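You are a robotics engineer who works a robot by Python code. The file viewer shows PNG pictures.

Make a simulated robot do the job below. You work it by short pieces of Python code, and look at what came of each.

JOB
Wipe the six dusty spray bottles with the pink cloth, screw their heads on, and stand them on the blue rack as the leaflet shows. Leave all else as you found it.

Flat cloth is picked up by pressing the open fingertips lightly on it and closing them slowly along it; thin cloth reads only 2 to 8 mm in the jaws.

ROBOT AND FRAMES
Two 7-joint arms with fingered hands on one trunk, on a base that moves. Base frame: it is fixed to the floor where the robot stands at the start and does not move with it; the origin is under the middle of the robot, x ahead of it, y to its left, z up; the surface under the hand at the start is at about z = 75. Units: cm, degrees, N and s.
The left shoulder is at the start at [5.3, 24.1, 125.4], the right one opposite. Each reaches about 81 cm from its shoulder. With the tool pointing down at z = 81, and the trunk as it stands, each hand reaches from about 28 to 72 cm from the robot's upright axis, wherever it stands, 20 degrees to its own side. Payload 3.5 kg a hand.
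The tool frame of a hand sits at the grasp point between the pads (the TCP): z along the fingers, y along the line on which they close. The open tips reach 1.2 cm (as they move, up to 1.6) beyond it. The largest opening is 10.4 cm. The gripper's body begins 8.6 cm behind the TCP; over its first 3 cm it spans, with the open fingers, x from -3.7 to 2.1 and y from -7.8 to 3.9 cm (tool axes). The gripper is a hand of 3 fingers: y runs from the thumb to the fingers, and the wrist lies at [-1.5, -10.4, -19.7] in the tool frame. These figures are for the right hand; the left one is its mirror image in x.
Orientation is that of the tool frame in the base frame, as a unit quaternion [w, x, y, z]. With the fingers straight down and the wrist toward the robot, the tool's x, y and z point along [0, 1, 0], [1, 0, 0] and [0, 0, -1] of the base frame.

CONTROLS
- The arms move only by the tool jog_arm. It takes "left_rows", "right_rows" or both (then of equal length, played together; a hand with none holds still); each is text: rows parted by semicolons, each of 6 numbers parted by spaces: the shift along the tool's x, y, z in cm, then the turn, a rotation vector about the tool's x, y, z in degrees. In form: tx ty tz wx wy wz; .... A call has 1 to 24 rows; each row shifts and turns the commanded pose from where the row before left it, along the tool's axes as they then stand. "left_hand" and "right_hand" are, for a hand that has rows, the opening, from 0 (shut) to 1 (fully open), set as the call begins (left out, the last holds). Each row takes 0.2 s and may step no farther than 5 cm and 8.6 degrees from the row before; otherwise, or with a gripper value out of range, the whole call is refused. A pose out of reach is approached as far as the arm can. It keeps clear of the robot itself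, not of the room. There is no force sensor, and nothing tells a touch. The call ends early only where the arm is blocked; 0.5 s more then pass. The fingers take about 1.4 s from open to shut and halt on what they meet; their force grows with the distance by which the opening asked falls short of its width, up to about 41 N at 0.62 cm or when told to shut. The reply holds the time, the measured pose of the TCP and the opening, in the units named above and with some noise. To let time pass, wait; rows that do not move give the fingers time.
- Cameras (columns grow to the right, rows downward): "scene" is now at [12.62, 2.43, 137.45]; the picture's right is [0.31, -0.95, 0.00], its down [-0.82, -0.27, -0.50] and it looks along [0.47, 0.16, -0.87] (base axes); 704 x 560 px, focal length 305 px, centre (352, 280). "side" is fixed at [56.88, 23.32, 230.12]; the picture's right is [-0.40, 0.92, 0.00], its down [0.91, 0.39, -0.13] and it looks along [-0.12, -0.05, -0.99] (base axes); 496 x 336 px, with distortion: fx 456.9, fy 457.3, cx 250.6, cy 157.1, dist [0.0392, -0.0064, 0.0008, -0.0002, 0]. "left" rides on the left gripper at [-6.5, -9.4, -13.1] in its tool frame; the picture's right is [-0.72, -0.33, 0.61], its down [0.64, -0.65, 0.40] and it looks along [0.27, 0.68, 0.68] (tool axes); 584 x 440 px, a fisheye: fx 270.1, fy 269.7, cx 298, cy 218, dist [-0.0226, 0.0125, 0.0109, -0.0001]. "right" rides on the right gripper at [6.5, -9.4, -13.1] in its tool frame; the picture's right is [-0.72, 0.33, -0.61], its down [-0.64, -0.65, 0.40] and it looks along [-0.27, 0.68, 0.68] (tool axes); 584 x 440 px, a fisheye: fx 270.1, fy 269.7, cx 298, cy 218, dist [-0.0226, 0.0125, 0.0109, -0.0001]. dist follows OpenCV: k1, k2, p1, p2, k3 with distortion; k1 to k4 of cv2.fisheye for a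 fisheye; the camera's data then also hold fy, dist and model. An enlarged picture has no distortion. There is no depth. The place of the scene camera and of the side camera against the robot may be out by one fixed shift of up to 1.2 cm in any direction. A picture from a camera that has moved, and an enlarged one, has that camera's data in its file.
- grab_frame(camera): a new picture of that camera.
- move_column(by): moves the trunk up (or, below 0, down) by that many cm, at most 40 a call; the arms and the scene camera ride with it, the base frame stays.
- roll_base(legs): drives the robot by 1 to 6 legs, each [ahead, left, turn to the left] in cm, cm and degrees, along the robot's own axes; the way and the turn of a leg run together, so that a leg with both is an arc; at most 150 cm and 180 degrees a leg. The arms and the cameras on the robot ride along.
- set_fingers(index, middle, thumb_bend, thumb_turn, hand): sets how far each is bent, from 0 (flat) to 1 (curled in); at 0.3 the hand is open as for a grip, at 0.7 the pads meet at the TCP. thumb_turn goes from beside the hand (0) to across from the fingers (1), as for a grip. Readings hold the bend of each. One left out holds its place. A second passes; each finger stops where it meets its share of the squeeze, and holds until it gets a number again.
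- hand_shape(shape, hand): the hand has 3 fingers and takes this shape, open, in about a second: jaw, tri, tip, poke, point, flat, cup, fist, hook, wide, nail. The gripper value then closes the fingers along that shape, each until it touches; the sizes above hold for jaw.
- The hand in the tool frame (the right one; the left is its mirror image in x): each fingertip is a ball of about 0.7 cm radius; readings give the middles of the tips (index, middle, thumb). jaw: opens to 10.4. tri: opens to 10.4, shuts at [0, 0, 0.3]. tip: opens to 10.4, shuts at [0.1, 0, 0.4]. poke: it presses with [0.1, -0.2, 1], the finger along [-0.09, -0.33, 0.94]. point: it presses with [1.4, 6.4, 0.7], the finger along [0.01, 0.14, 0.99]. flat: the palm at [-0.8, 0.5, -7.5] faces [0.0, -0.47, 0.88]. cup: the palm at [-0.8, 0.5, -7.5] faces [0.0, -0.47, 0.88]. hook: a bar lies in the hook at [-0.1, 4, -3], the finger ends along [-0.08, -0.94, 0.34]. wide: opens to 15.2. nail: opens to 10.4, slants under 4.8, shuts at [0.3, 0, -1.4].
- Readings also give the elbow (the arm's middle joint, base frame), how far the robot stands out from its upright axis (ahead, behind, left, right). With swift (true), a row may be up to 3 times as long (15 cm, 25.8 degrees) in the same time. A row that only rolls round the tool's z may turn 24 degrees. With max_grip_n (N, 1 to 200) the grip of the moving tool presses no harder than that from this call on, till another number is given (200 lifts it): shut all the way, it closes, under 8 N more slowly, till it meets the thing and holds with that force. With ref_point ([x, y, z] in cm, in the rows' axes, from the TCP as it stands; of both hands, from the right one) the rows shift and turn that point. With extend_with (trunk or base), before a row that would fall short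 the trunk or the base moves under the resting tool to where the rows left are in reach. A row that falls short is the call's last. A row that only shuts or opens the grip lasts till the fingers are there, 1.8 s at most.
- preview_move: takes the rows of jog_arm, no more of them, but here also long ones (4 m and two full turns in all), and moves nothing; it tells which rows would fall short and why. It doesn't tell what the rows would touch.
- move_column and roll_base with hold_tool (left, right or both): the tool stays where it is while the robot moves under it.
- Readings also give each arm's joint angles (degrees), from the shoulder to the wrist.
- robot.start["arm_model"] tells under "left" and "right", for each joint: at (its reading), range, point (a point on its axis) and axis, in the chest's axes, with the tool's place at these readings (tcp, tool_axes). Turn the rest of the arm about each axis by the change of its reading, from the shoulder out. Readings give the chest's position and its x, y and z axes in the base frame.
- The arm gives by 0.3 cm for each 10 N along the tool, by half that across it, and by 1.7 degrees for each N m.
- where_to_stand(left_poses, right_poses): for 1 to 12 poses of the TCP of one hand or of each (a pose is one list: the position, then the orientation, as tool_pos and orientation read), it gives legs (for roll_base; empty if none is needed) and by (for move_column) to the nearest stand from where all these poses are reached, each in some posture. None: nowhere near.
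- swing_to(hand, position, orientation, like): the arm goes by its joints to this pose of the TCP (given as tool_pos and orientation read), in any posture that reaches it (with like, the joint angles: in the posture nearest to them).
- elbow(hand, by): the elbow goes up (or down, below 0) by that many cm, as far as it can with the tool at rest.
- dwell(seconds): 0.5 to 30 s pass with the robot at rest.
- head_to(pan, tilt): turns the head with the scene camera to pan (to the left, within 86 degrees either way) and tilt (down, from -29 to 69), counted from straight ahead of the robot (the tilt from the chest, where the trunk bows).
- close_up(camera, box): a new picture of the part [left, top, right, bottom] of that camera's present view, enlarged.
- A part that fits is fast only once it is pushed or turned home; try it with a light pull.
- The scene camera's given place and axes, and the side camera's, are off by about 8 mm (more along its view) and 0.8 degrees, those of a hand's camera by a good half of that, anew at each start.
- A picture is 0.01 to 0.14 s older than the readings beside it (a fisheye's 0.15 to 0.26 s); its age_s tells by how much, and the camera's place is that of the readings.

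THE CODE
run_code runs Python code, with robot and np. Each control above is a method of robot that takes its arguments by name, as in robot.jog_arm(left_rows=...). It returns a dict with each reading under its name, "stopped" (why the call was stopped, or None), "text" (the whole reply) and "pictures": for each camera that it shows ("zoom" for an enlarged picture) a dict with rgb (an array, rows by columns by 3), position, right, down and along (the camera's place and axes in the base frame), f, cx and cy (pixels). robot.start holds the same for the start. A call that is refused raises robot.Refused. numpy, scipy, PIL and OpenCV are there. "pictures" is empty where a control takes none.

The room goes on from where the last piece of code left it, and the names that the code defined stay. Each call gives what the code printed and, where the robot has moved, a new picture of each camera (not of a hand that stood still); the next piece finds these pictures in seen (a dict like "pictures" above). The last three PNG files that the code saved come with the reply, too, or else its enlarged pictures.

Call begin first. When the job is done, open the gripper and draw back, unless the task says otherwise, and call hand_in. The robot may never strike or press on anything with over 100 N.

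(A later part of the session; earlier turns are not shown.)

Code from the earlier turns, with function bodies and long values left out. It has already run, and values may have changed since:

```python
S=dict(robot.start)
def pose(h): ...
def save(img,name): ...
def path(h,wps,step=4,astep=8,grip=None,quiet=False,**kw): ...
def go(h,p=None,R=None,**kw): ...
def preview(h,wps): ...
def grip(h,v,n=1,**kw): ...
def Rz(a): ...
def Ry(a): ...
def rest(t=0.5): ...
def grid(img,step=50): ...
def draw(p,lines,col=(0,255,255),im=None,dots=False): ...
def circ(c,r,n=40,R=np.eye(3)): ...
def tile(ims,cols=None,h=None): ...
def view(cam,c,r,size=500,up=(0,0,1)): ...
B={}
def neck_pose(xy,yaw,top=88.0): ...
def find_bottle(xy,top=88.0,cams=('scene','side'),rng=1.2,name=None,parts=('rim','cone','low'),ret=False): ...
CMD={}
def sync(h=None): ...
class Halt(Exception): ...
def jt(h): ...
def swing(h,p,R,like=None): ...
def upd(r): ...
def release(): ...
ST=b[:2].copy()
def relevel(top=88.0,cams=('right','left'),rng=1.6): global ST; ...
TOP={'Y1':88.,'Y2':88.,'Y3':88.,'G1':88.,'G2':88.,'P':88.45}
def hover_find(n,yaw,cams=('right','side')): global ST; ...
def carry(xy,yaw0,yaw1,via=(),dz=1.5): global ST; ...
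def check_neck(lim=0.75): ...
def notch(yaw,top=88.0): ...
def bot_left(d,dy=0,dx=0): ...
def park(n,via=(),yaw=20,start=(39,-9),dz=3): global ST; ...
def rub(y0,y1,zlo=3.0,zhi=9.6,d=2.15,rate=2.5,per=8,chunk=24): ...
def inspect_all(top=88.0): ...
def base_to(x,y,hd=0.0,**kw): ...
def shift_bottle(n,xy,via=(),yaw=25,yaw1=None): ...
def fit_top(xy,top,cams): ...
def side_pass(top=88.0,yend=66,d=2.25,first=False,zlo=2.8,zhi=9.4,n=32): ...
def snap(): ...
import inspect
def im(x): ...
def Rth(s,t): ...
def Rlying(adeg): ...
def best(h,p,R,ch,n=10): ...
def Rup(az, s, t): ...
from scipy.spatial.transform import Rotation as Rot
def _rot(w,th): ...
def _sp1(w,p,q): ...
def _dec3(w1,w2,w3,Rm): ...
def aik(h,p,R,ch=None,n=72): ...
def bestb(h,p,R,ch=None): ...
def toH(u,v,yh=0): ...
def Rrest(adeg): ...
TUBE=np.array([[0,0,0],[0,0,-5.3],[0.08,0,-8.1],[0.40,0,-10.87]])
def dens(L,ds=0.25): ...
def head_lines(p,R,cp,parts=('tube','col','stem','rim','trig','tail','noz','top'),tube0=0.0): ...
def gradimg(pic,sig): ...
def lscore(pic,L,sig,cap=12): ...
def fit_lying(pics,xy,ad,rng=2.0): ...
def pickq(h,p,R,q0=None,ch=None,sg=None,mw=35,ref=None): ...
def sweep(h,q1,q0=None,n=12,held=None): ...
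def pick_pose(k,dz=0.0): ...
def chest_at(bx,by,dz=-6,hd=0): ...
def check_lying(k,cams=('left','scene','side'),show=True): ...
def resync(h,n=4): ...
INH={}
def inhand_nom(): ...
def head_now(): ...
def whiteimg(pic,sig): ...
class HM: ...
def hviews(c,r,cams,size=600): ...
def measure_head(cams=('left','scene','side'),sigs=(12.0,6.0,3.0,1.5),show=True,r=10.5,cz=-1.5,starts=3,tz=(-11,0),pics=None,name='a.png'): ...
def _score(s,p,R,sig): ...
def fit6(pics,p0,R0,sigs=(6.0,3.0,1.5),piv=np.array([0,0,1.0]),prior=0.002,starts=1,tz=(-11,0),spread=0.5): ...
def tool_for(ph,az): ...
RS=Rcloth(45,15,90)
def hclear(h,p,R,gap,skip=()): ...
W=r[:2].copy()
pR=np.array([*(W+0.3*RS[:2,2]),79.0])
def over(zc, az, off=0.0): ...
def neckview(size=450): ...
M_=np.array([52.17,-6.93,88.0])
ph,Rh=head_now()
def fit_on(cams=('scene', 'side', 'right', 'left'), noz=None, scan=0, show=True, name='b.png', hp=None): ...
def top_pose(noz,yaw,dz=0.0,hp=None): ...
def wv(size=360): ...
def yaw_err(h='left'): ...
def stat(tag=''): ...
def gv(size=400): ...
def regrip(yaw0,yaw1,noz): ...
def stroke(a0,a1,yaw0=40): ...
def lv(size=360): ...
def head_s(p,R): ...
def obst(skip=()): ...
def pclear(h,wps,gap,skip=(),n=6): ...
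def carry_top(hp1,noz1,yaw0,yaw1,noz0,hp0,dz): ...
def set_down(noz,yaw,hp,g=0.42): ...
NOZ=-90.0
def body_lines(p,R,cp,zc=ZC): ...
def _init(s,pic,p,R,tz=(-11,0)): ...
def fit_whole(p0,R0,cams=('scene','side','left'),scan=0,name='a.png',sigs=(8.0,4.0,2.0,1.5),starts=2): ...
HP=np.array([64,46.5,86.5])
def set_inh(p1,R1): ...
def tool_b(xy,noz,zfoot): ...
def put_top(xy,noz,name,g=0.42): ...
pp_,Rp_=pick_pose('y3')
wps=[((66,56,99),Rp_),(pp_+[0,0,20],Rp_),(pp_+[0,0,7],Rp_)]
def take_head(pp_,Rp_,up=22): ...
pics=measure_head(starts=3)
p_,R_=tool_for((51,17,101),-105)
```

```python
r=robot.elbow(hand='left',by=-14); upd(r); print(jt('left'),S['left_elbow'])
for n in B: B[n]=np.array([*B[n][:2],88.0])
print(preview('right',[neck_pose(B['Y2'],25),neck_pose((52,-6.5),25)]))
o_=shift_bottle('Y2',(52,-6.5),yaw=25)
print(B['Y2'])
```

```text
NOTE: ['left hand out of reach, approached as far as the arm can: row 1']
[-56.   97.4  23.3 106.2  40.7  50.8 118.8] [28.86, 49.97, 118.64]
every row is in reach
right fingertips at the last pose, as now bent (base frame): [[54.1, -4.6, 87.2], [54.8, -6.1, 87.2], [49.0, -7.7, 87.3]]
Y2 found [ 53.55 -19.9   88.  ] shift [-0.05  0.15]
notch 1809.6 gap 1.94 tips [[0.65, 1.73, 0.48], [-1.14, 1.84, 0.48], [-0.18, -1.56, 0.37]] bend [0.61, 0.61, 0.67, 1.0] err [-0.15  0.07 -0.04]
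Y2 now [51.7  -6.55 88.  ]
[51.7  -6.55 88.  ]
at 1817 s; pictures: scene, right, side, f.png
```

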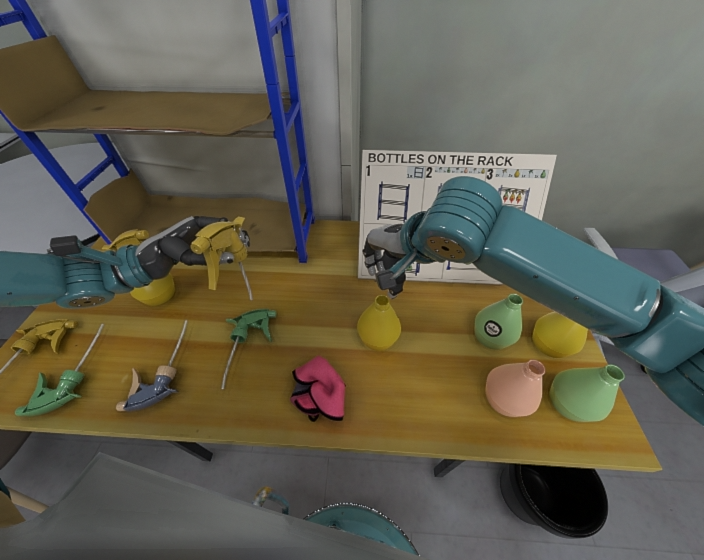

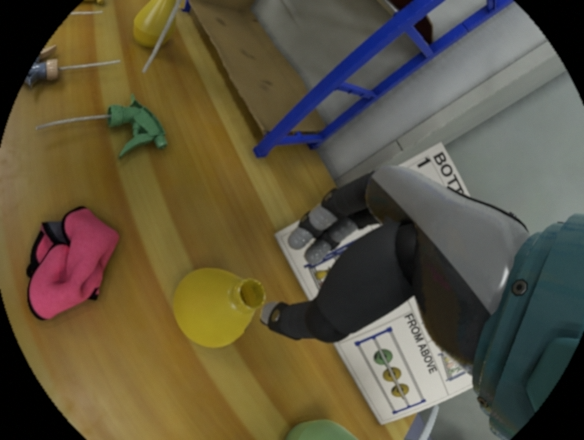

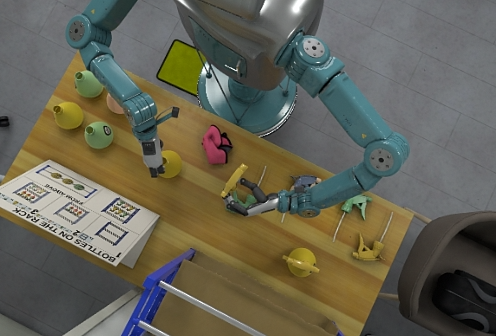

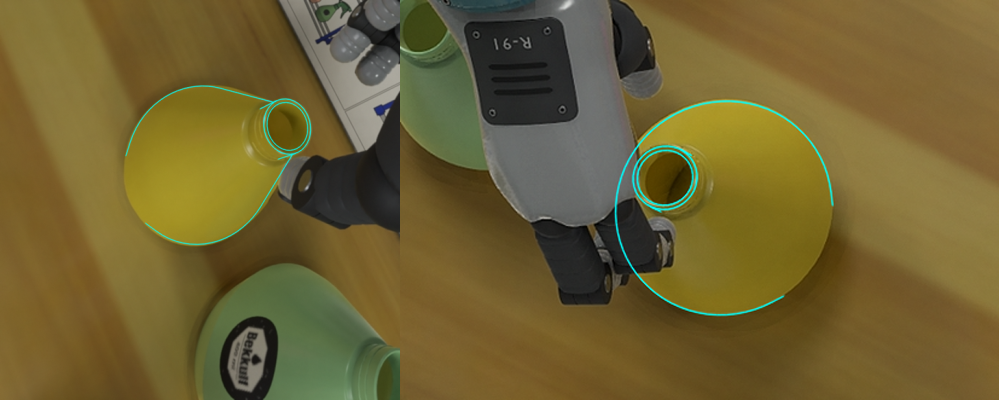

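```python
def belly(n):
    global W,pR,M_
    W=B[n][:2].copy()
    go('right',(49,-10,99),quiet=True)
    q,m=pickq('right',(50,-9,97),RS,sg=1,ref=[30,25,-75,110,125,55,-5]); sw=sweep('right',q); print(q,m,sw[:,3].min())
    swing('right',(50,-9,97),RS,like=q.tolist()); grip('right',1.0,1,max_grip_n=20); rest()
    r=find_bottle(W,88.0,cams=('scene','side','left')); print('bottle',r)
    if np.linalg.norm(r[:2]-W)>0.5: raise Halt('moved')
    W=(r[:2]+W)/2; pR=np.array([*(W+0.0*RS[:2,2]),79.0])
    path('right',[(pR+[0,0,12],RS),(pR+[0,0,4],RS)],step=3,quiet=True); go('right',pR,RS,step=1.5); rest()
    grip('right',0.0,2,max_grip_n=20); rest(2.0); print(S['right_finger_gap'],S['right_fingertips'],jt('right'))
    a=find_bottle(W,88.0,cams=('scene','side','left'),parts=('rim',)); b=find_bottle(W,88.0,cams=('scene','side','left'),parts=('low',)); print('rim',a,'low',b)
    M_=np.array([*a[:2],88.0]); B[n]=M_.copy()
belly('Y2')
AZH=-100
print(preview('left',[over(101,AZH,0.4),over(88,AZH),over(87,-125)]))
q,m=pickq('left',*tool_for((51,14,102),-105),ref=[37,45,-65,106,26,10,115]); print(q,m)
print(sweep('left',q,held=np.array([INH['p']+INH['R']@TUBE[-1]])).round(0))
```

```text
[ 43.72  29.45 -74.77 122.84 152.25  64.06 -27.69] 11.751530901246383 94.9131994159029
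swing right [ 42.4  29.3 -73.5 122.9 152.   63.3 -28.7] err [ 0.03  0.   -0.08] 0.2 None
bottle [51.65 -6.55 88.  ]
right at [51.72 -6.59 79.08] err [ 0.05 -0.04  0.08] ang 0.3 gap 9.72
8.91 [[0.55, 4.86, 0.52], [-1.2, 4.67, 0.41], [0.1, -5.04, 0.43]] [ 31.6  17.1 -77.1  83.7 119.3  44.9   1.1]
rim [51.72 -6.55 88.  ] low [51.73 -6.5  88.  ]
left hand would fall short: row 1, 2, 3 (row 1: joint 1, 2 at its end (1 is at the shoulder); short by 1.6 cm and 0.0 degrees; another posture of the arm reaches the last pose; with extend_with the robot looks for a place from which the rows are in reach)
left fingertips at the last pose, as now bent (base frame): [[53.1, -7.8, 89.3], [53.3, -8.1, 87.6], [50.1, -5.5, 88.5]]
[ 42.47  83.3  -67.24 108.63  29.19  40.09 127.1 ] 35.372339163209006
[[ 51.  17. 103.  90.]
 [ 51.  18. 103.  90.]
 [ 51.  19. 103.  90.]
 [ 51.  19. 103.  91.]
 [ 52.  20. 103.  91.]
 [ 52.  20. 103.  91.]
 [ 52.  20. 103.  91.]
 [ 52.  19. 103.  91.]
 [ 52.  18. 103.  91.]
 [ 51.  18. 103.  91.]
 [ 51.  17. 103.  91.]
 [ 51.  15. 103.  91.]
 [ 51.  14. 104.  91.]]
at 1832 s; pictures: scene, right, side, 2675_zoom.png, 2677_zoom.png, 2679_zoom.png
```

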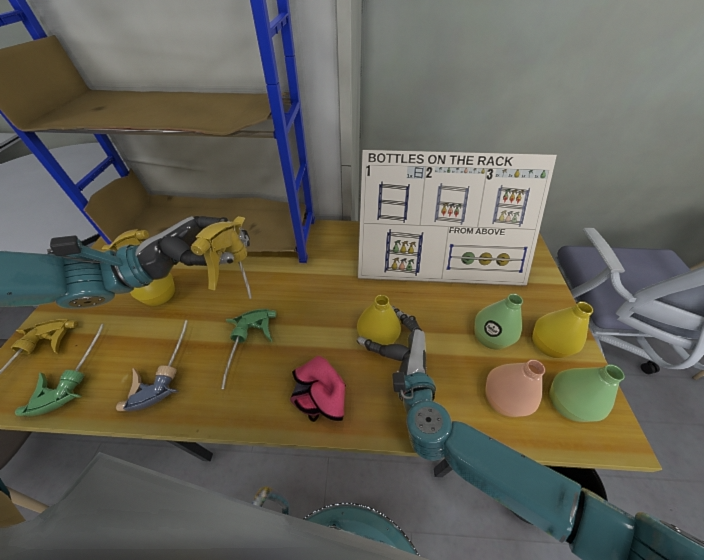

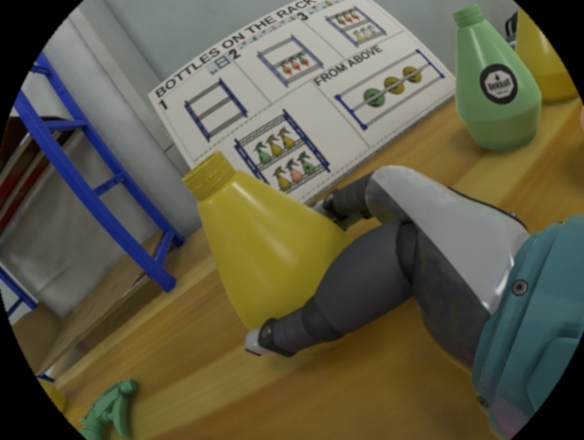

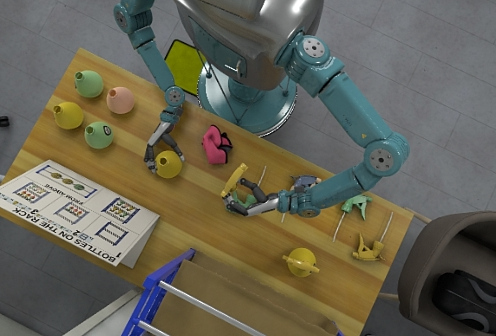

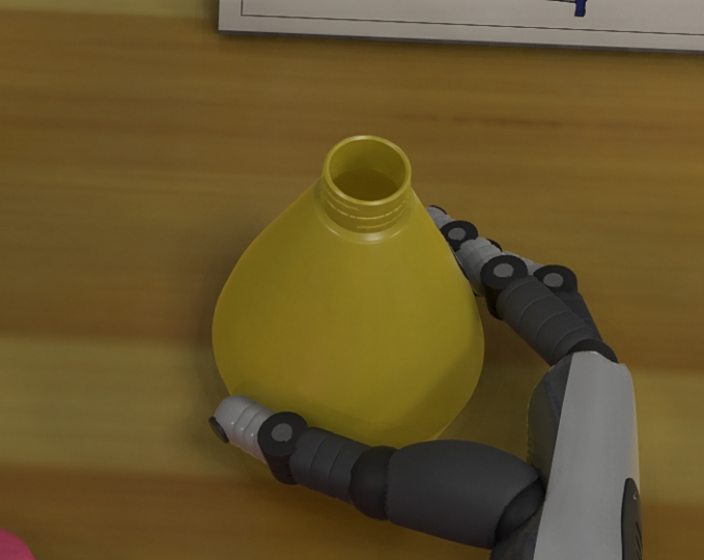

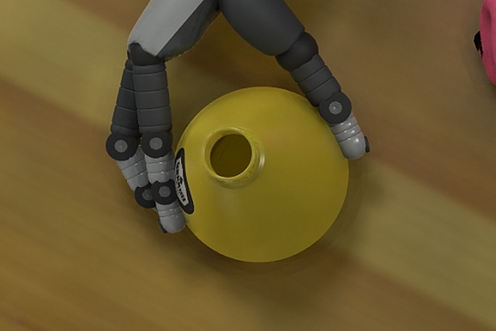

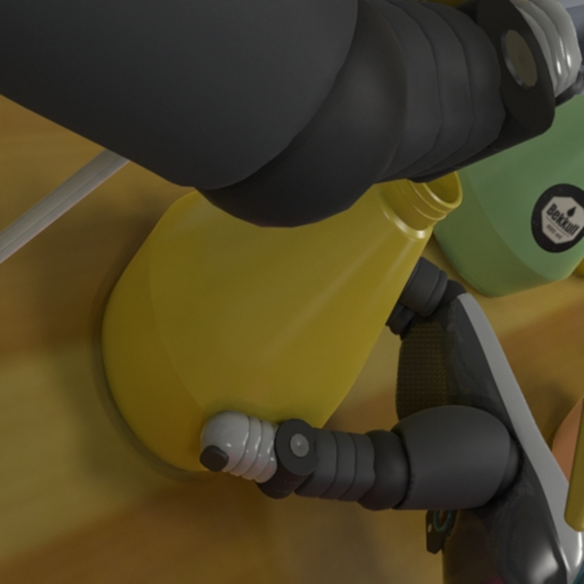

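```python
pt_,Rt_=tool_for((50,14,102),-105)
q,m=pickq('left',pt_,Rt_,ref=[5,30,10,106,115,-55,15],sg=-1); print(q,m)
sw=sweep('left',q,held=np.array([INH['p']+INH['R']@TUBE[-1]])); print(sw.round(0))
if sw[:,3].min()>84 and sw[:,0].max()<62:
    swing('left',pt_,Rt_,like=q.tolist()); rest()
    print(preview('left',[over(101,AZH,0.4),over(88,AZH),over(87,-125)]))
```

```text
[ -1.38  34.1   17.45 110.73 119.04 -57.65  18.86] 33.26954640717918
[[ 51.  17. 103.  90.]
 [ 55.  20. 103.  90.]
 [ 59.  23. 102.  90.]
 [ 61.  26. 102.  89.]
 [ 62.  29. 101.  88.]
 [ 62.  30.  99.  87.]
 [ 62.  31.  98.  86.]
 [ 61.  30.  96.  85.]
 [ 60.  27.  96.  84.]
 [ 58.  24.  96.  85.]
 [ 56.  20.  98.  86.]
 [ 53.  17. 100.  88.]
 [ 50.  14. 104.  91.]]
at 1832 s; pictures: none, as the robot has not moved
```

```python
pt_,Rt_=tool_for((51,14,102),-105)
q,m=pickq('left',pt_,Rt_,ref=[45,70,-67,106,26,30,120],sg=1); print(q,m)
swing('left',pt_,Rt_,like=q.tolist()); rest()
print(preview('left',[over(101,AZH,0.4),over(88,AZH),over(87,-125)]))
go('left',*over(102,AZH,0.4)); go('left',*over(100.2,AZH,0.4)); rest(); print(jt('left'),S['left_elbow'])
pics=measure_head(cams=('left','scene','side','right'),starts=2,cz=-3,r=11.5,show=False)
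ph,Rh=head_now(); print('tip',ph+Rh@TUBE[-1],'axis',Rh[:,2])
save(tile([draw(pic,head_lines(ph,Rh,pic['position'])+[circ(M_,1.28)]) for pic in pics],2),'b.png')
```

```text
[ 42.47  83.3  -67.24 108.63  29.19  40.09 127.1 ] 35.372339163209006
Traceback (most recent call last):
  File "code157", line 3, in <module>
    swing('left',pt_,Rt_,like=q.tolist()); rest()
    ~~~~~^^^^^^^^^^^^^^^^^^^^^^^^^^^^^^^^
  File "code35", line 5, in swing
    r=upd(robot.swing_to(**a)); CMD[h]=(np.array(p,float),R.copy())
          ~~~~~~~~~~~~~~^^^^^
Refused: it found no way there; nothing moved
at 1832 s; pictures: scene, side
```

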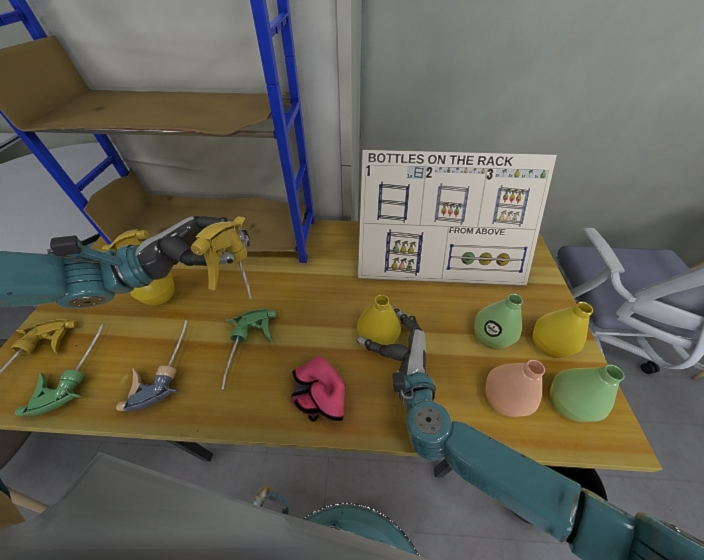

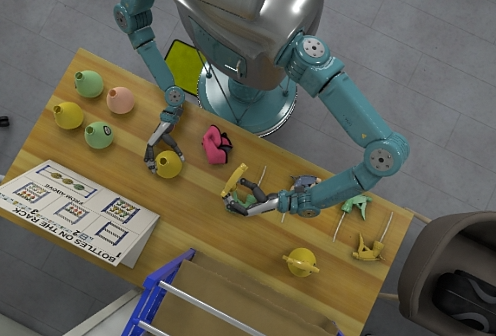

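```python
def manifold(h,p,R,sg):
    Q,M,E=aik(h,p,R,n=48); k=np.sign(Q[:,5])==sg; Q,M,E=Q[k],M[k],E[k]; o=np.argsort(E[:,2])
    for i in o: print(Q[i].round(0),int(M[i]),E[i].round(0))
print(jt('left')); manifold('left',*pose('left'),1)
print(); manifold('left',*tool_for((55,5,104),-105),1)
```

```text
[-60.3  99.5  24.8 104.7  43.3  52.6 116.3]
[  15.    9.   39.  105.  -83.   92. -154.] 17 [23. 28. 90.]
[  19.    5.   44.  105.  -87.   98. -154.] 16 [24. 25. 90.]
[  11.   14.   35.  105.  -79.   86. -155.] 16 [22. 30. 91.]
[  23.    1.   48.  105.  -92.  104. -154.] 10 [26. 23. 91.]
[   8.   19.   31.  105.  -74.   80. -157.] 15 [21. 33. 91.]
[  27.   -3.   53.  105.  -96.  111. -154.] 4 [27. 21. 91.]
[   5.   24.   28.  105.  -69.   74. -159.] 13 [20. 35. 92.]
[   2.   29.   24.  105.  -64.   69. -161.] 10 [20. 38. 93.]
[  -0.   34.   20.  105.  -59.   63. -164.] 7 [19. 40. 95.]
[  -3.   39.   17.  105.  -52.   58. -168.] 3 [19. 42. 97.]
[ -8.  62.   2. 105. -18.  44. 166.] 6 [ 21.  49. 105.]
[ -8.  68.  -3. 105.  -8.  42. 157.] 14 [ 22.  50. 107.]
[ -6.  73. -10. 105.   3.  42. 148.] 23 [ 23.  50. 110.]
[  0.  79. -21. 105.  14.  43. 139.] 32 [ 25.  51. 112.]
[ 21.  84. -47. 105.  25.  45. 131.] 39 [ 26.  51. 115.]
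[  81.   85. -111.  105.   34.   48.  123.] 36 [ 28.  50. 117.]
[-63.  99.  29. 105.  42.  52. 117.] 2 [ 29.  50. 119.]
[-53. 104.  14. 105.  50.  56. 112.] 12 [ 31.  49. 121.]
[-50. 110.   6. 105.  56.  61. 108.] 16 [ 33.  47. 123.]
[-49. 116.   0. 105.  62.  67. 104.] 16 [ 35.  46. 124.]
[-50. 121.  -4. 105.  67.  72. 101.] 16 [ 36.  44. 125.]
[-51. 127.  -8. 105.  72.  78.  99.] 15 [ 38.  42. 126.]
[-52. 133. -12. 105.  77.  84.  97.] 13 [ 39.  40. 127.]
[-54. 138. -15. 105.  81.  90.  96.] 8 [ 41.  37. 127.]
[-56. 144. -19. 105.  86.  96.  96.] 3 [ 42.  35. 127.]

[  22.    4.   21.  107.  -96.   78. -149.] 23 [26. 23. 91.]
[  20.   10.   17.  107.  -92.   71. -148.] 23 [26. 26. 91.]
[  24.   -1.   26.  107. -100.   84. -149.] 22 [26. 21. 91.]
[  18.   16.   12.  107.  -87.   65. -148.] 23 [25. 29. 92.]
[  27.   -6.   31.  107. -104.   90. -151.] 16 [27. 18. 92.]
[  17.   21.    8.  107.  -83.   59. -149.] 23 [25. 32. 92.]
[  30.  -11.   36.  107. -108.   96. -152.] 12 [27. 15. 93.]
[  16.   27.    4.  107.  -78.   53. -150.] 21 [26. 34. 93.]
[  34.  -15.   42.  107. -112.  102. -155.] 7 [28. 13. 94.]
[  16.   33.   -1.  107.  -73.   47. -152.] 19 [26. 37. 95.]
[  38.  -20.   48.  107. -117.  107. -157.] 3 [29. 11. 95.]
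[  17.   39.   -6.  107.  -66.   41. -155.] 16 [27. 39. 96.]
[  18.   44.  -12.  107.  -58.   35. -160.] 11 [27. 41. 98.]
[  20.   50.  -18.  107.  -48.   30. -167.] 5 [ 28.  43. 100.]
[ 29.  60. -35. 107. -19.  23. 170.] 2 [ 30.  45. 105.]
[ 37.  65. -47. 107.  -0.  22. 154.] 17 [ 31.  46. 108.]
[ 49.  68. -63. 107.  19.  23. 138.] 33 [ 32.  46. 110.]
[ 65.  70. -82. 107.  35.  26. 125.] 36 [ 33.  46. 113.]
[  82.   70. -103.  107.   48.   30.  115.] 36 [ 34.  46. 115.]
[  97.   68. -121.  107.   58.   35.  108.] 25 [ 36.  45. 118.]
[ 108.   64. -136.  107.   66.   41.  103.] 10 [ 37.  44. 120.]
[-65. 121.  33. 107.  72.  47. 100.] 1 [ 38.  43. 122.]
[-60. 126.  24. 107.  78.  53.  98.] 6 [ 39.  41. 124.]
[-57. 131.  16. 107.  83.  59.  96.] 9 [ 40.  39. 126.]
[-55. 137.  10. 107.  87.  65.  96.] 10 [ 41.  37. 127.]
[-54. 143.   5. 107.  91.  71.  96.] 4 [ 42.  34. 128.]
at 1832 s; pictures: none, as the robot has not moved
```

```python
for tgt in ((48,22,101),(46,25,101)):
    Q,M,E=aik('left',*tool_for(tgt,-105),n=48); k=(Q[:,5]>0)&(E[:,2]>105); Q,M,E=Q[k],M[k],E[k]
    print(tgt); [print(Q[i].round(0),int(M[i]),E[i].round(0)) for i in np.argsort(E[:,2])]
```

```text
(48, 22, 101)
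[-26.  62.  18. 104. -14.  52. 162.] 9 [ 17.  50. 107.]
[-30.  68.  17. 104.  -5.  51. 155.] 17 [ 18.  51. 109.]
[-35.  73.  17. 104.   4.  51. 147.] 25 [ 20.  52. 112.]
[-43.  79.  19. 104.  14.  52. 139.] 23 [ 21.  52. 114.]
[-58.  84.  29. 104.  22.  54. 132.] 7 [ 23.  52. 116.]
[ 50.  93. -84. 104.  30.  57. 125.] 39 [ 24.  52. 119.]
[-11.  96. -27. 104.  38.  60. 119.] 39 [ 26.  51. 121.]
[-26. 102. -18. 104.  45.  64. 114.] 39 [ 28.  50. 122.]
[-32. 107. -17. 104.  51.  69. 109.] 33 [ 30.  49. 124.]
[-37. 113. -17. 104.  56.  73. 106.] 28 [ 32.  47. 125.]
[-41. 118. -18. 104.  62.  79. 102.] 24 [ 34.  46. 126.]
[-59. 144. -30. 104.  83. 108.  93.] 2 [ 42.  35. 127.]
[-45. 123. -20. 104.  66.  84. 100.] 21 [ 36.  44. 127.]
[-55. 139. -27. 104.  79. 102.  94.] 7 [ 41.  37. 127.]
[-48. 129. -22. 104.  71.  90.  97.] 17 [ 38.  42. 127.]
[-52. 134. -24. 104.  75.  96.  96.] 12 [ 39.  40. 127.]
(46, 25, 101)
[-31.  57.  27. 103. -20.  59. 168.] 4 [ 15.  50. 106.]
[-36.  62.  27. 103. -12.  57. 161.] 11 [ 15.  51. 108.]
[-42.  67.  27. 103.  -4.  57. 153.] 18 [ 16.  52. 111.]
[-50.  72.  29. 103.   5.  57. 146.] 16 [ 18.  52. 113.]
[-61.  76.  35. 103.  13.  57. 139.] 5 [ 19.  53. 115.]
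[ 119.  104. -145.  103.   13.   57.  139.] 2 [ 19.  53. 115.]
[ 100.   99. -131.  103.   21.   59.  132.] 15 [ 21.  53. 117.]
[ 63.  97. -99. 103.  28.  62. 126.] 40 [ 22.  52. 119.]
[ 18.  98. -59. 103.  35.  65. 120.] 40 [ 24.  52. 121.]
[ -7. 102. -39. 103.  42.  69. 115.] 40 [ 26.  51. 123.]
[-21. 106. -31. 103.  48.  73. 110.] 40 [ 28.  50. 124.]
[-30. 111. -28. 103.  53.  78. 106.] 35 [ 30.  48. 126.]
[-59. 141. -34. 103.  79. 111.  92.] 3 [ 41.  37. 126.]
[121.  39. 146. 103.  79. 111.  92.] 0 [ 41.  37. 126.]
[-36. 116. -27. 103.  58.  83. 103.] 29 [ 33.  47. 126.]
[-55. 136. -32. 103.  75. 105.  93.] 9 [ 40.  39. 127.]
[-41. 121. -27. 103.  63.  88. 100.] 24 [ 35.  45. 127.]
[-50. 131. -30. 103.  71.  99.  95.] 15 [ 38.  41. 127.]
[-46. 126. -28. 103.  67.  94.  97.] 19 [ 36.  43. 127.]
at 1832 s; pictures: none, as the robot has not moved
```

```python
r=robot.elbow(hand='left',by=4); upd(r); sync('left'); print(jt('left'),S['left_elbow'])
go('left',*tool_for((46,25,101),-105)); print(jt('left'),S['left_elbow'])
for i in range(4):
    if jt('left')[0]>35: break
    r=robot.elbow(hand='left',by=-2); upd(r); print(jt('left'),S['left_elbow'])
print(preview('left',[over(101,AZH,0.4),over(88,AZH),over(87,-125)]))
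```

```text
[-50.5 112.6   3.6 104.2  59.1  63.9 105.6] [33.64, 46.38, 123.7]
left at [ 46.11  24.84 102.66] err [-0.03 -0.12  0.04] ang 0.2 gap 2.55
[-27.7 110.7 -29.  103.6  52.4  76.9 106.7] [29.83, 48.65, 125.5]
[-14.2 104.4 -35.2 103.7  45.   71.  112.4] [27.7, 50.25, 124.01]
[  1.8  99.3 -46.2 103.   38.7  66.8 117.2] [25.4, 51.4, 122.53]
[ 30.1  97.2 -70.1 103.3  33.3  63.9 121.6] [23.72, 51.74, 120.95]
[  66.3   97.4 -101.7  103.9   27.7   61.3  126.6] [22.13, 52.22, 119.43]
every row is in reach
left fingertips at the last pose, as now bent (base frame): [[52.9, -7.7, 89.2], [53.3, -7.9, 87.5], [49.9, -5.4, 88.5]]
at 1840 s; pictures: scene, left, side
```

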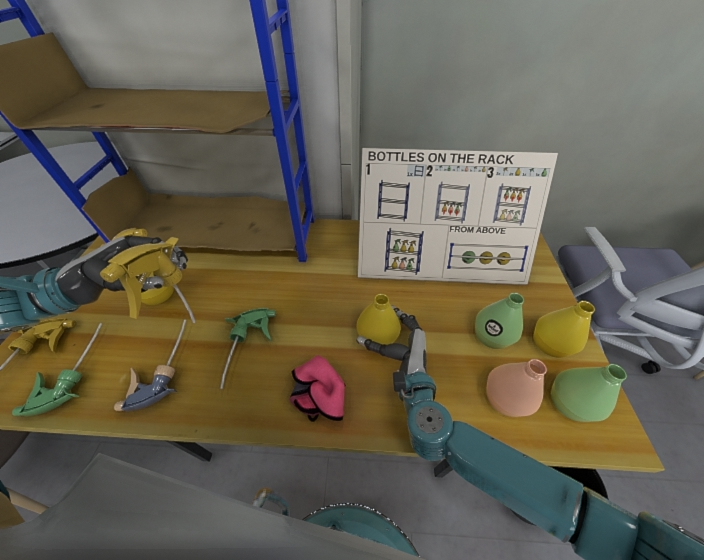

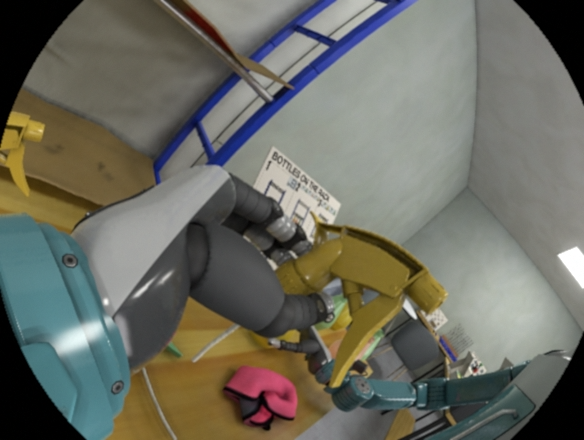

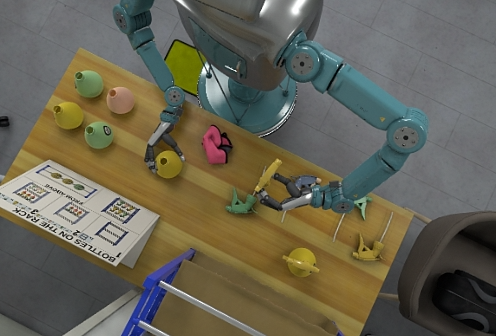

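```python
def over_mouth():
    go('left',*over(102,AZH,0.4),quiet=True); go('left',*over(100.2,AZH,0.4),quiet=True); rest(1.0); print(jt('left'),S['left_elbow'])
    pics=measure_head(cams=('left','scene','side','right'),starts=2,cz=-3,r=11.5,show=False)
    ph,Rh=head_now(); print('tip',ph+Rh@TUBE[-1],'axis',Rh[:,2])
    a=find_bottle(M_[:2],88.0,cams=('scene','left'),parts=('rim',),rng=0.5); print('rim',a,M_)
    save(tile([draw(pic,head_lines(ph,Rh,pic['position'])+[circ(M_,1.28)]) for pic in pics],2),'b.png')
    return a
a=over_mouth()
```

```text
[ 59.5  52.9 -82.9 111.7  95.8  19.1  54.5] [36.78, 40.03, 107.06]
in hand [ 1.88 -0.08 -0.11] rot from nominal [-4.67 -4.07  2.56] moved [ 0.14  0.01 -0.26] score 0.72
tip [51.56 -5.75 89.12] axis [ 0.03 -0.06  1.  ]
rim [51.72 -6.45 88.  ] [51.72 -6.55 88.  ]
at 1844 s; pictures: scene, left, side, b.png
```

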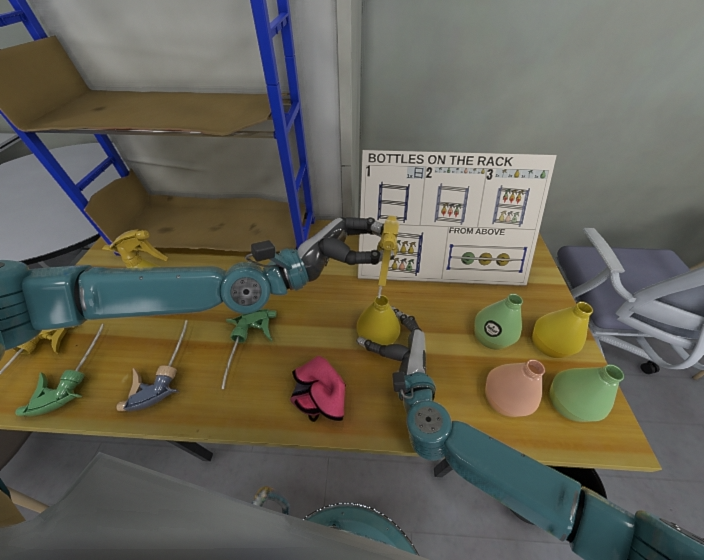

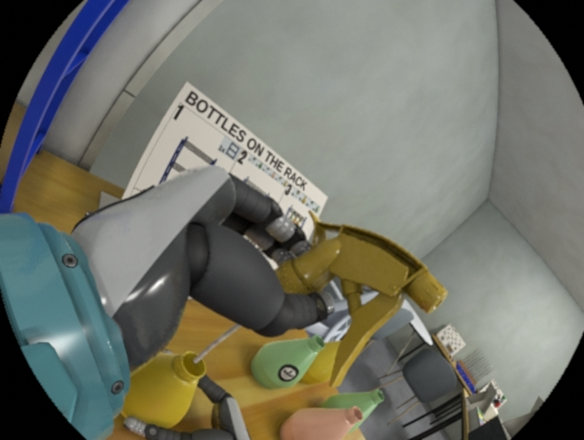

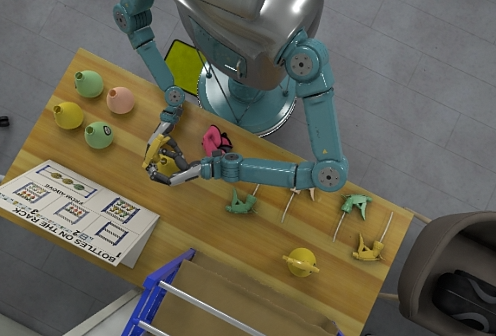

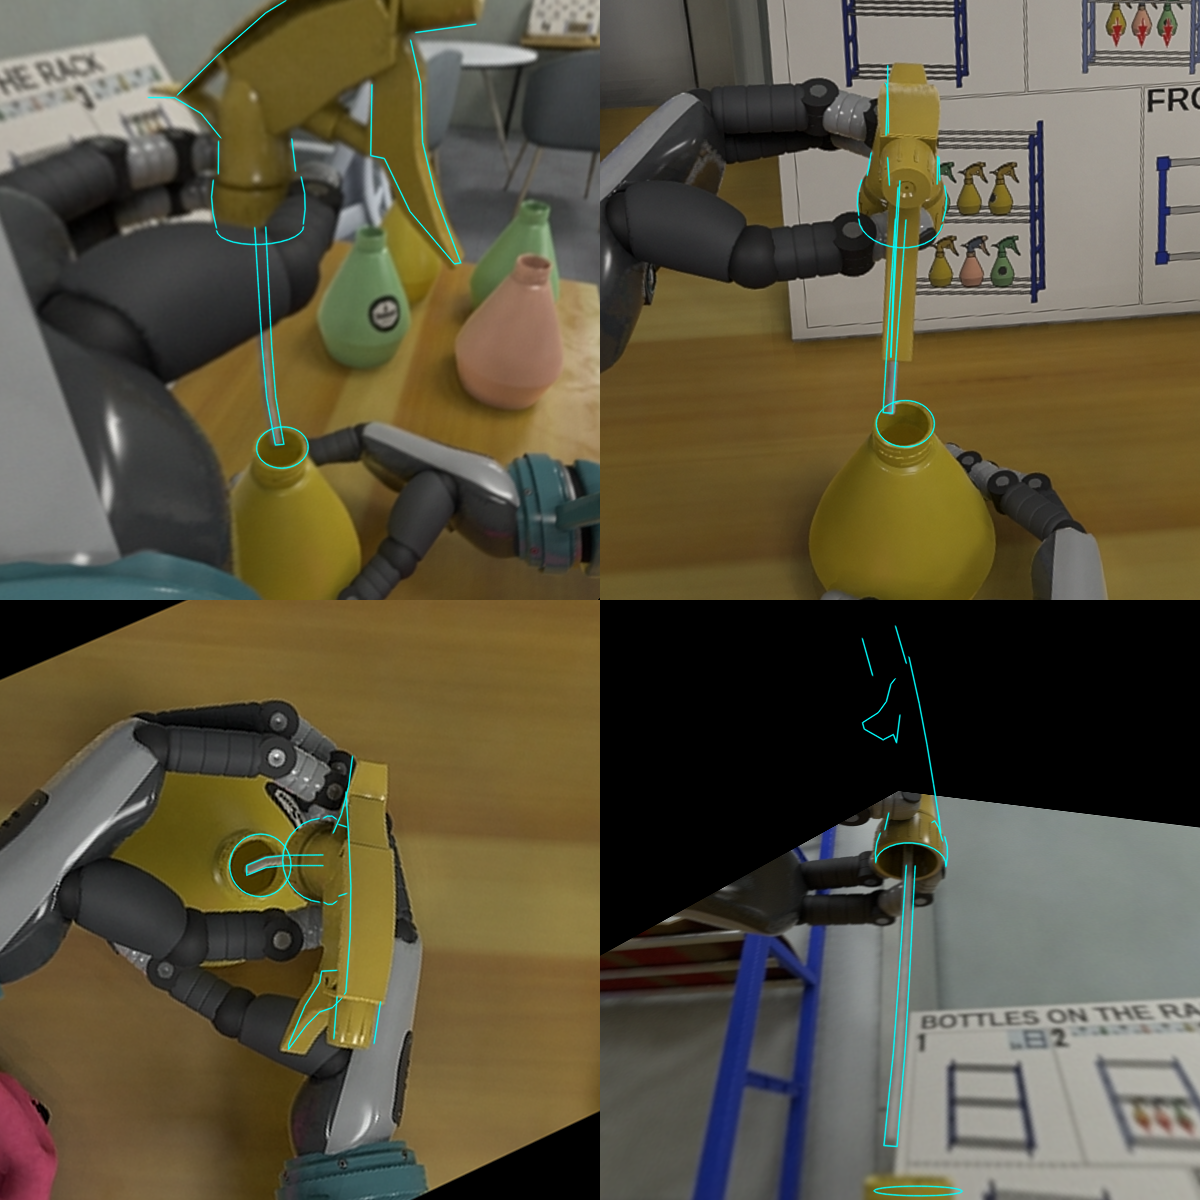

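```python
M_=np.array([51.72,-6.45,88.0])
def feed():
    go('left',*over(99.9,AZH,0.4),step=1,quiet=True); rest()
    path('left',[over(97,AZH,0.3),over(93,AZH,0.0),over(88.6,AZH,0.0)],step=1.5,quiet=True); rest(1.0); print(jt('left'),S['left_elbow'],pose('left')[0]-CMD['left'][0])
    old=(INH['p'].copy(),INH['R'].copy())
    pics=measure_head(cams=('left','scene','side'),starts=1,cz=2,r=7.5,sigs=(3.0,1.5),tz=(-0.7,0),show=False)
    INH['p']=(INH['p']+old[0])/2; INH['R']=Rot.from_matrix(np.array([INH['R'],old[1]])).mean().as_matrix()
    ph,Rh=head_now(); print('collar',ph,'axis',Rh[:,2],'mouth',M_)
    v=view('right',M_+[0,0,0.3],3,size=600)
    save(tile([draw(pics[1],head_lines(ph,Rh,pics[1]['position'],parts=('col','stem','rim','trig','tail','noz','top'))),draw(pics[0],head_lines(ph,Rh,pics[0]['position'],parts=('col','stem','rim','trig','tail','noz','top'))),grid(v['rgb'])],3),'b.png')
feed()
```

```text
[ 53.   43.  -92.2  89.4  64.7  37.3  79.9] [36.63, 36.2, 102.11] [-0.1   0.16  0.04]
in hand [ 1.81  0.04 -0.08] rot from nominal [-4.99 -1.96  2.2 ] moved [ 0.1  -0.05  0.08] score 0.47
collar [51.67 -6.3  88.68] axis [-0.02 -0.    1.  ] mouth [51.72 -6.45 88.  ]
at 1848 s; pictures: scene, left, side, b.png
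```

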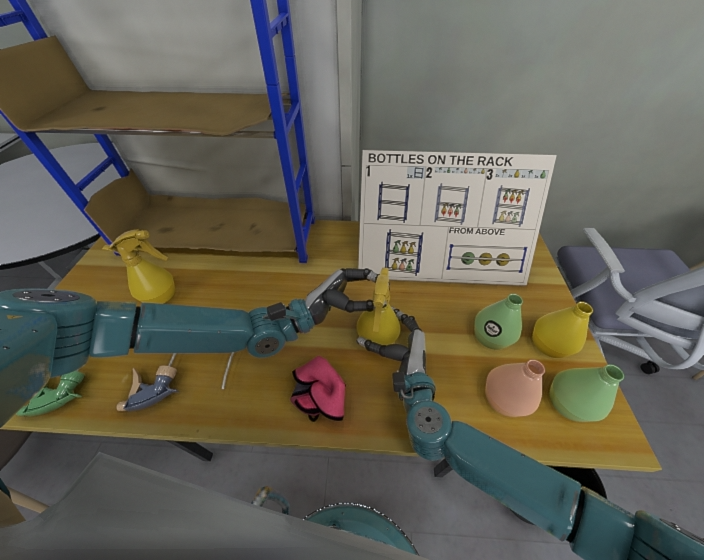

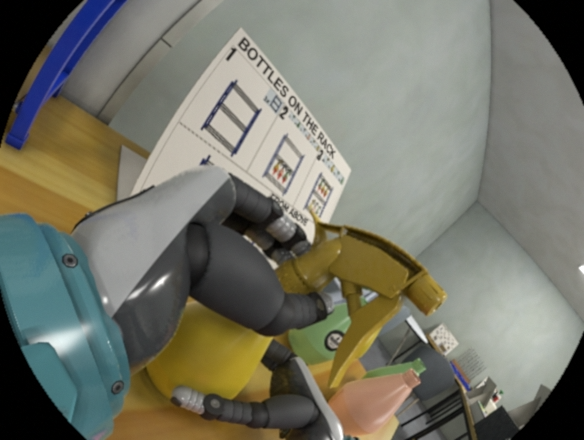

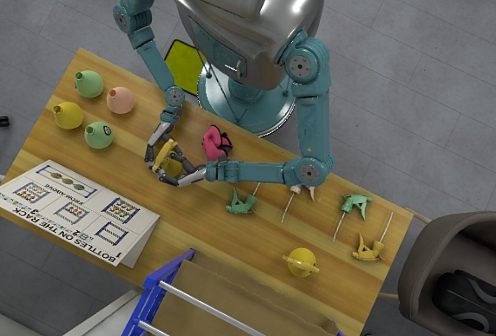

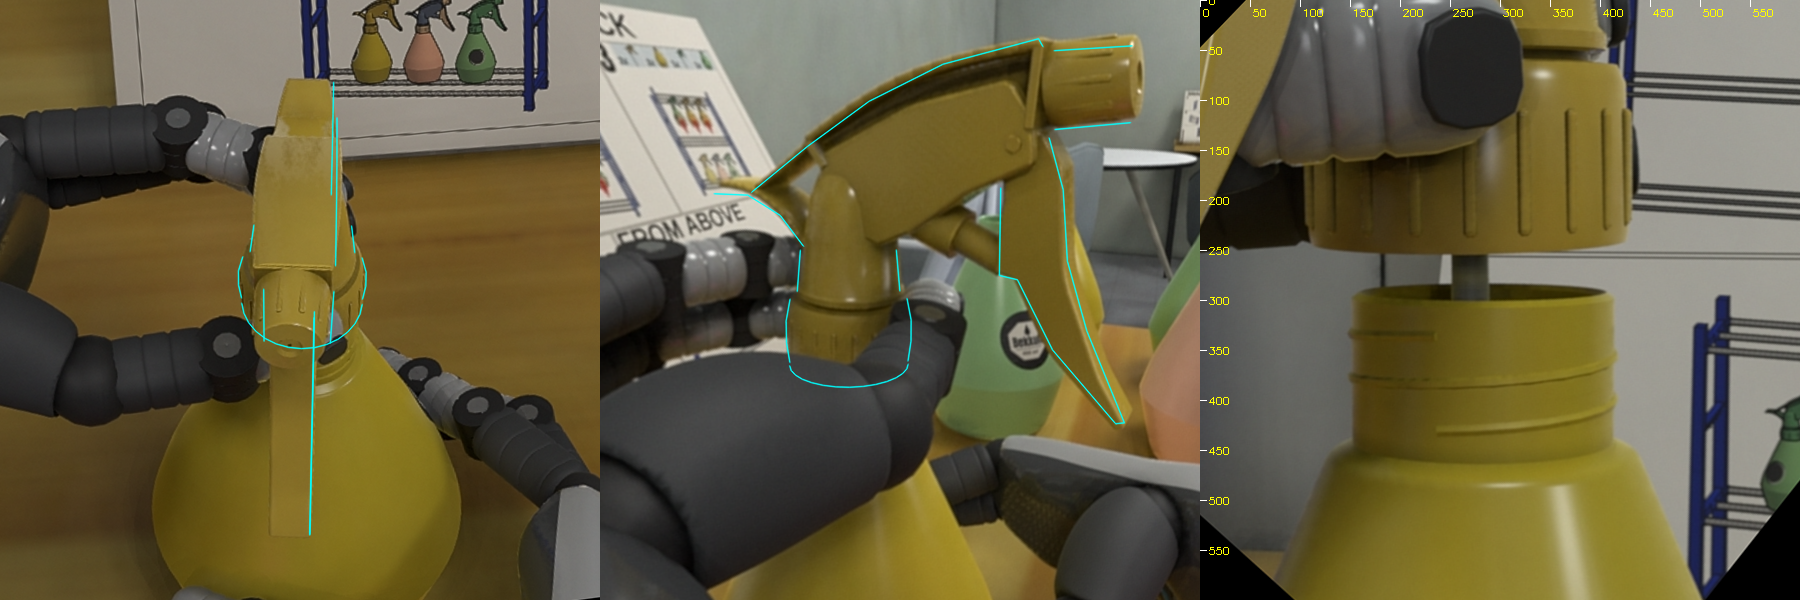

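```python
def seat(dxy=(0,0),az1=-125):
    global M_
    Mv=M_.copy(); M_=M_+[dxy[0],dxy[1],0]; ims=[]
    for zc,az in ((88.3,AZH),(87.7,AZH),(87.2,AZH),(86.8,AZH),(86.75,az1)):
        go('left',*over(zc,az),step=0.3,astep=4,quiet=True); rest()
        print(zc,az,pose('left')[0]-CMD['left'][0],S['left_finger_gap'],pose('right')[0])
        ims.append(view('right',Mv+[0,0,0.3],4,size=360)['rgb'])
    save(tile(ims,5),'b.png'); print(jt('left'))
seat((0.03,-0.14))
```

```text
88.3 -100 [-0.    0.05 -0.08] 2.5 [51.71 -6.39 79.2 ]
87.7 -100 [ 0.03  0.11 -0.12] 2.5 [51.71 -6.4  79.2 ]
87.2 -100 [-0.01  0.25  0.09] 2.5 [51.71 -6.39 79.2 ]
86.8 -100 [-0.07  0.14  0.18] 2.3 [51.71 -6.4  79.2 ]
86.75 -125 [-0.04  0.01  0.17] 2.27 [51.71 -6.39 79.2 ]
[  67.6   30.  -111.9   59.4   38.    60.7  120.7]
at 1856 s; pictures: scene, left, side, b.png
```

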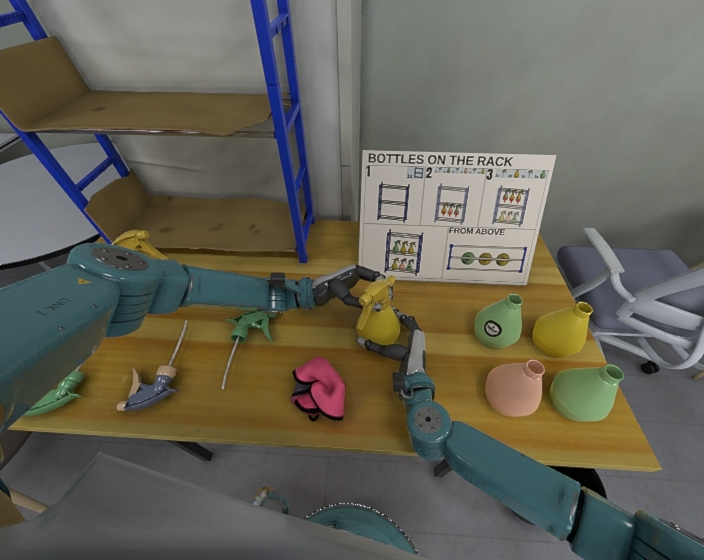

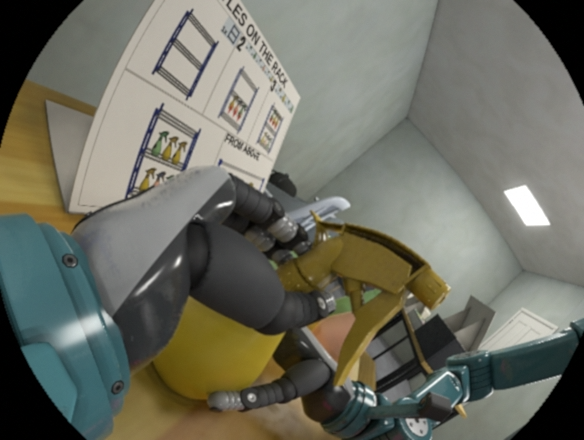

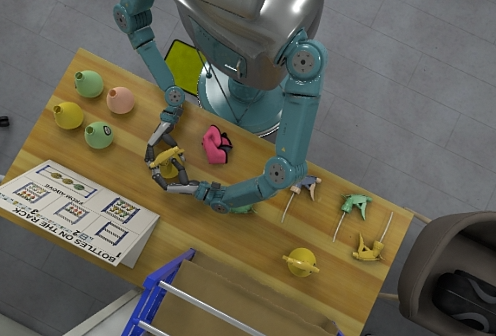

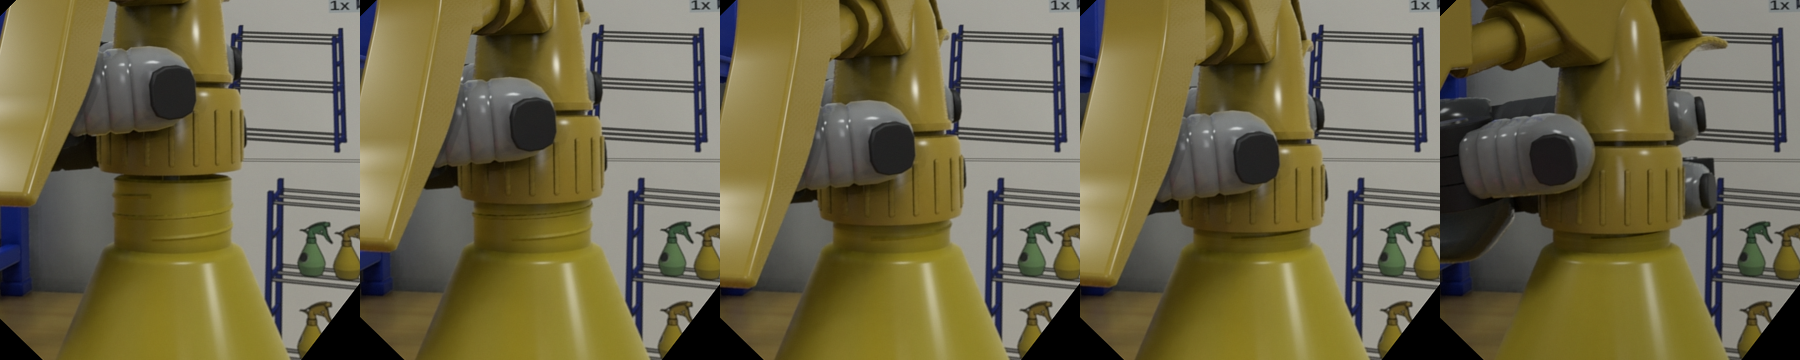

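```python
def leave_collar(az):
    global NOZ,HP
    go('left',*over(86.75,az),astep=4,quiet=True); rest()
    ph,Rh=head_now(); NOZ=az-90+360.; HP=np.array([ph[0],ph[1],86.95])
    grip('left',0.45,1); rest(); pl0,Rl=CMD['left']
    wps=[(pl0-1.5*Rl[:,2]+[0,0,0.2],Rz(4)@Rl),(pl0-4.0*Rl[:,2]+[0,0,0.2],Rz(10)@Rl),(pl0-6*(Rz(15)@Rl)[:,2]+[0,0,1],Rz(18)@Rl),(pl0-7*(Rz(15)@Rl)[:,2]+[0,0,13],Rz(20)@Rl),((52,0,104),Rz(25)@Rl)]
    path('left',wps,step=3,quiet=True); rest()
    p1,a,R1=fit_on(scan=9,name='a.png'); NOZ=a; HP=np.array([p1[0],p1[1],86.97]); print(jt('left'))
leave_collar(-135)
pt_,Rt_=top_pose(NOZ,-40,11)
q,m=pickq('left',pt_,Rt_,sg=-1,ref=[95,35,-100,110,60,-60,60]); print(q,m); sw=sweep('left',q); print(sw.round(0))
```

```text
head at [51.66 -6.28 87.27] noz 132.0 axis [ 0.03 -0.02  1.  ] score 0.49
[  79.4   62.  -104.4  106.8   52.6   33.2  107.3]
[107.08  35.9  -93.16 119.2   64.93 -69.88  64.18] 24.803956136640863
[[ 52.   0. 104.  96.]
 [ 52.  -2. 104.  98.]
 [ 53.  -4. 103.  99.]
 [ 53.  -6. 103. 100.]
 [ 53.  -7. 102. 101.]
 [ 52.  -8. 102. 100.]
 [ 52.  -9. 102. 100.]
 [ 52.  -9. 101. 100.]
 [ 52.  -9. 101. 100.]
 [ 51.  -8. 102. 100.]
 [ 51.  -8. 102. 101.]
 [ 51.  -6. 102. 101.]
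 [ 50.  -5. 103. 102.]]
at 1862 s; pictures: scene, left, side, a.png
```

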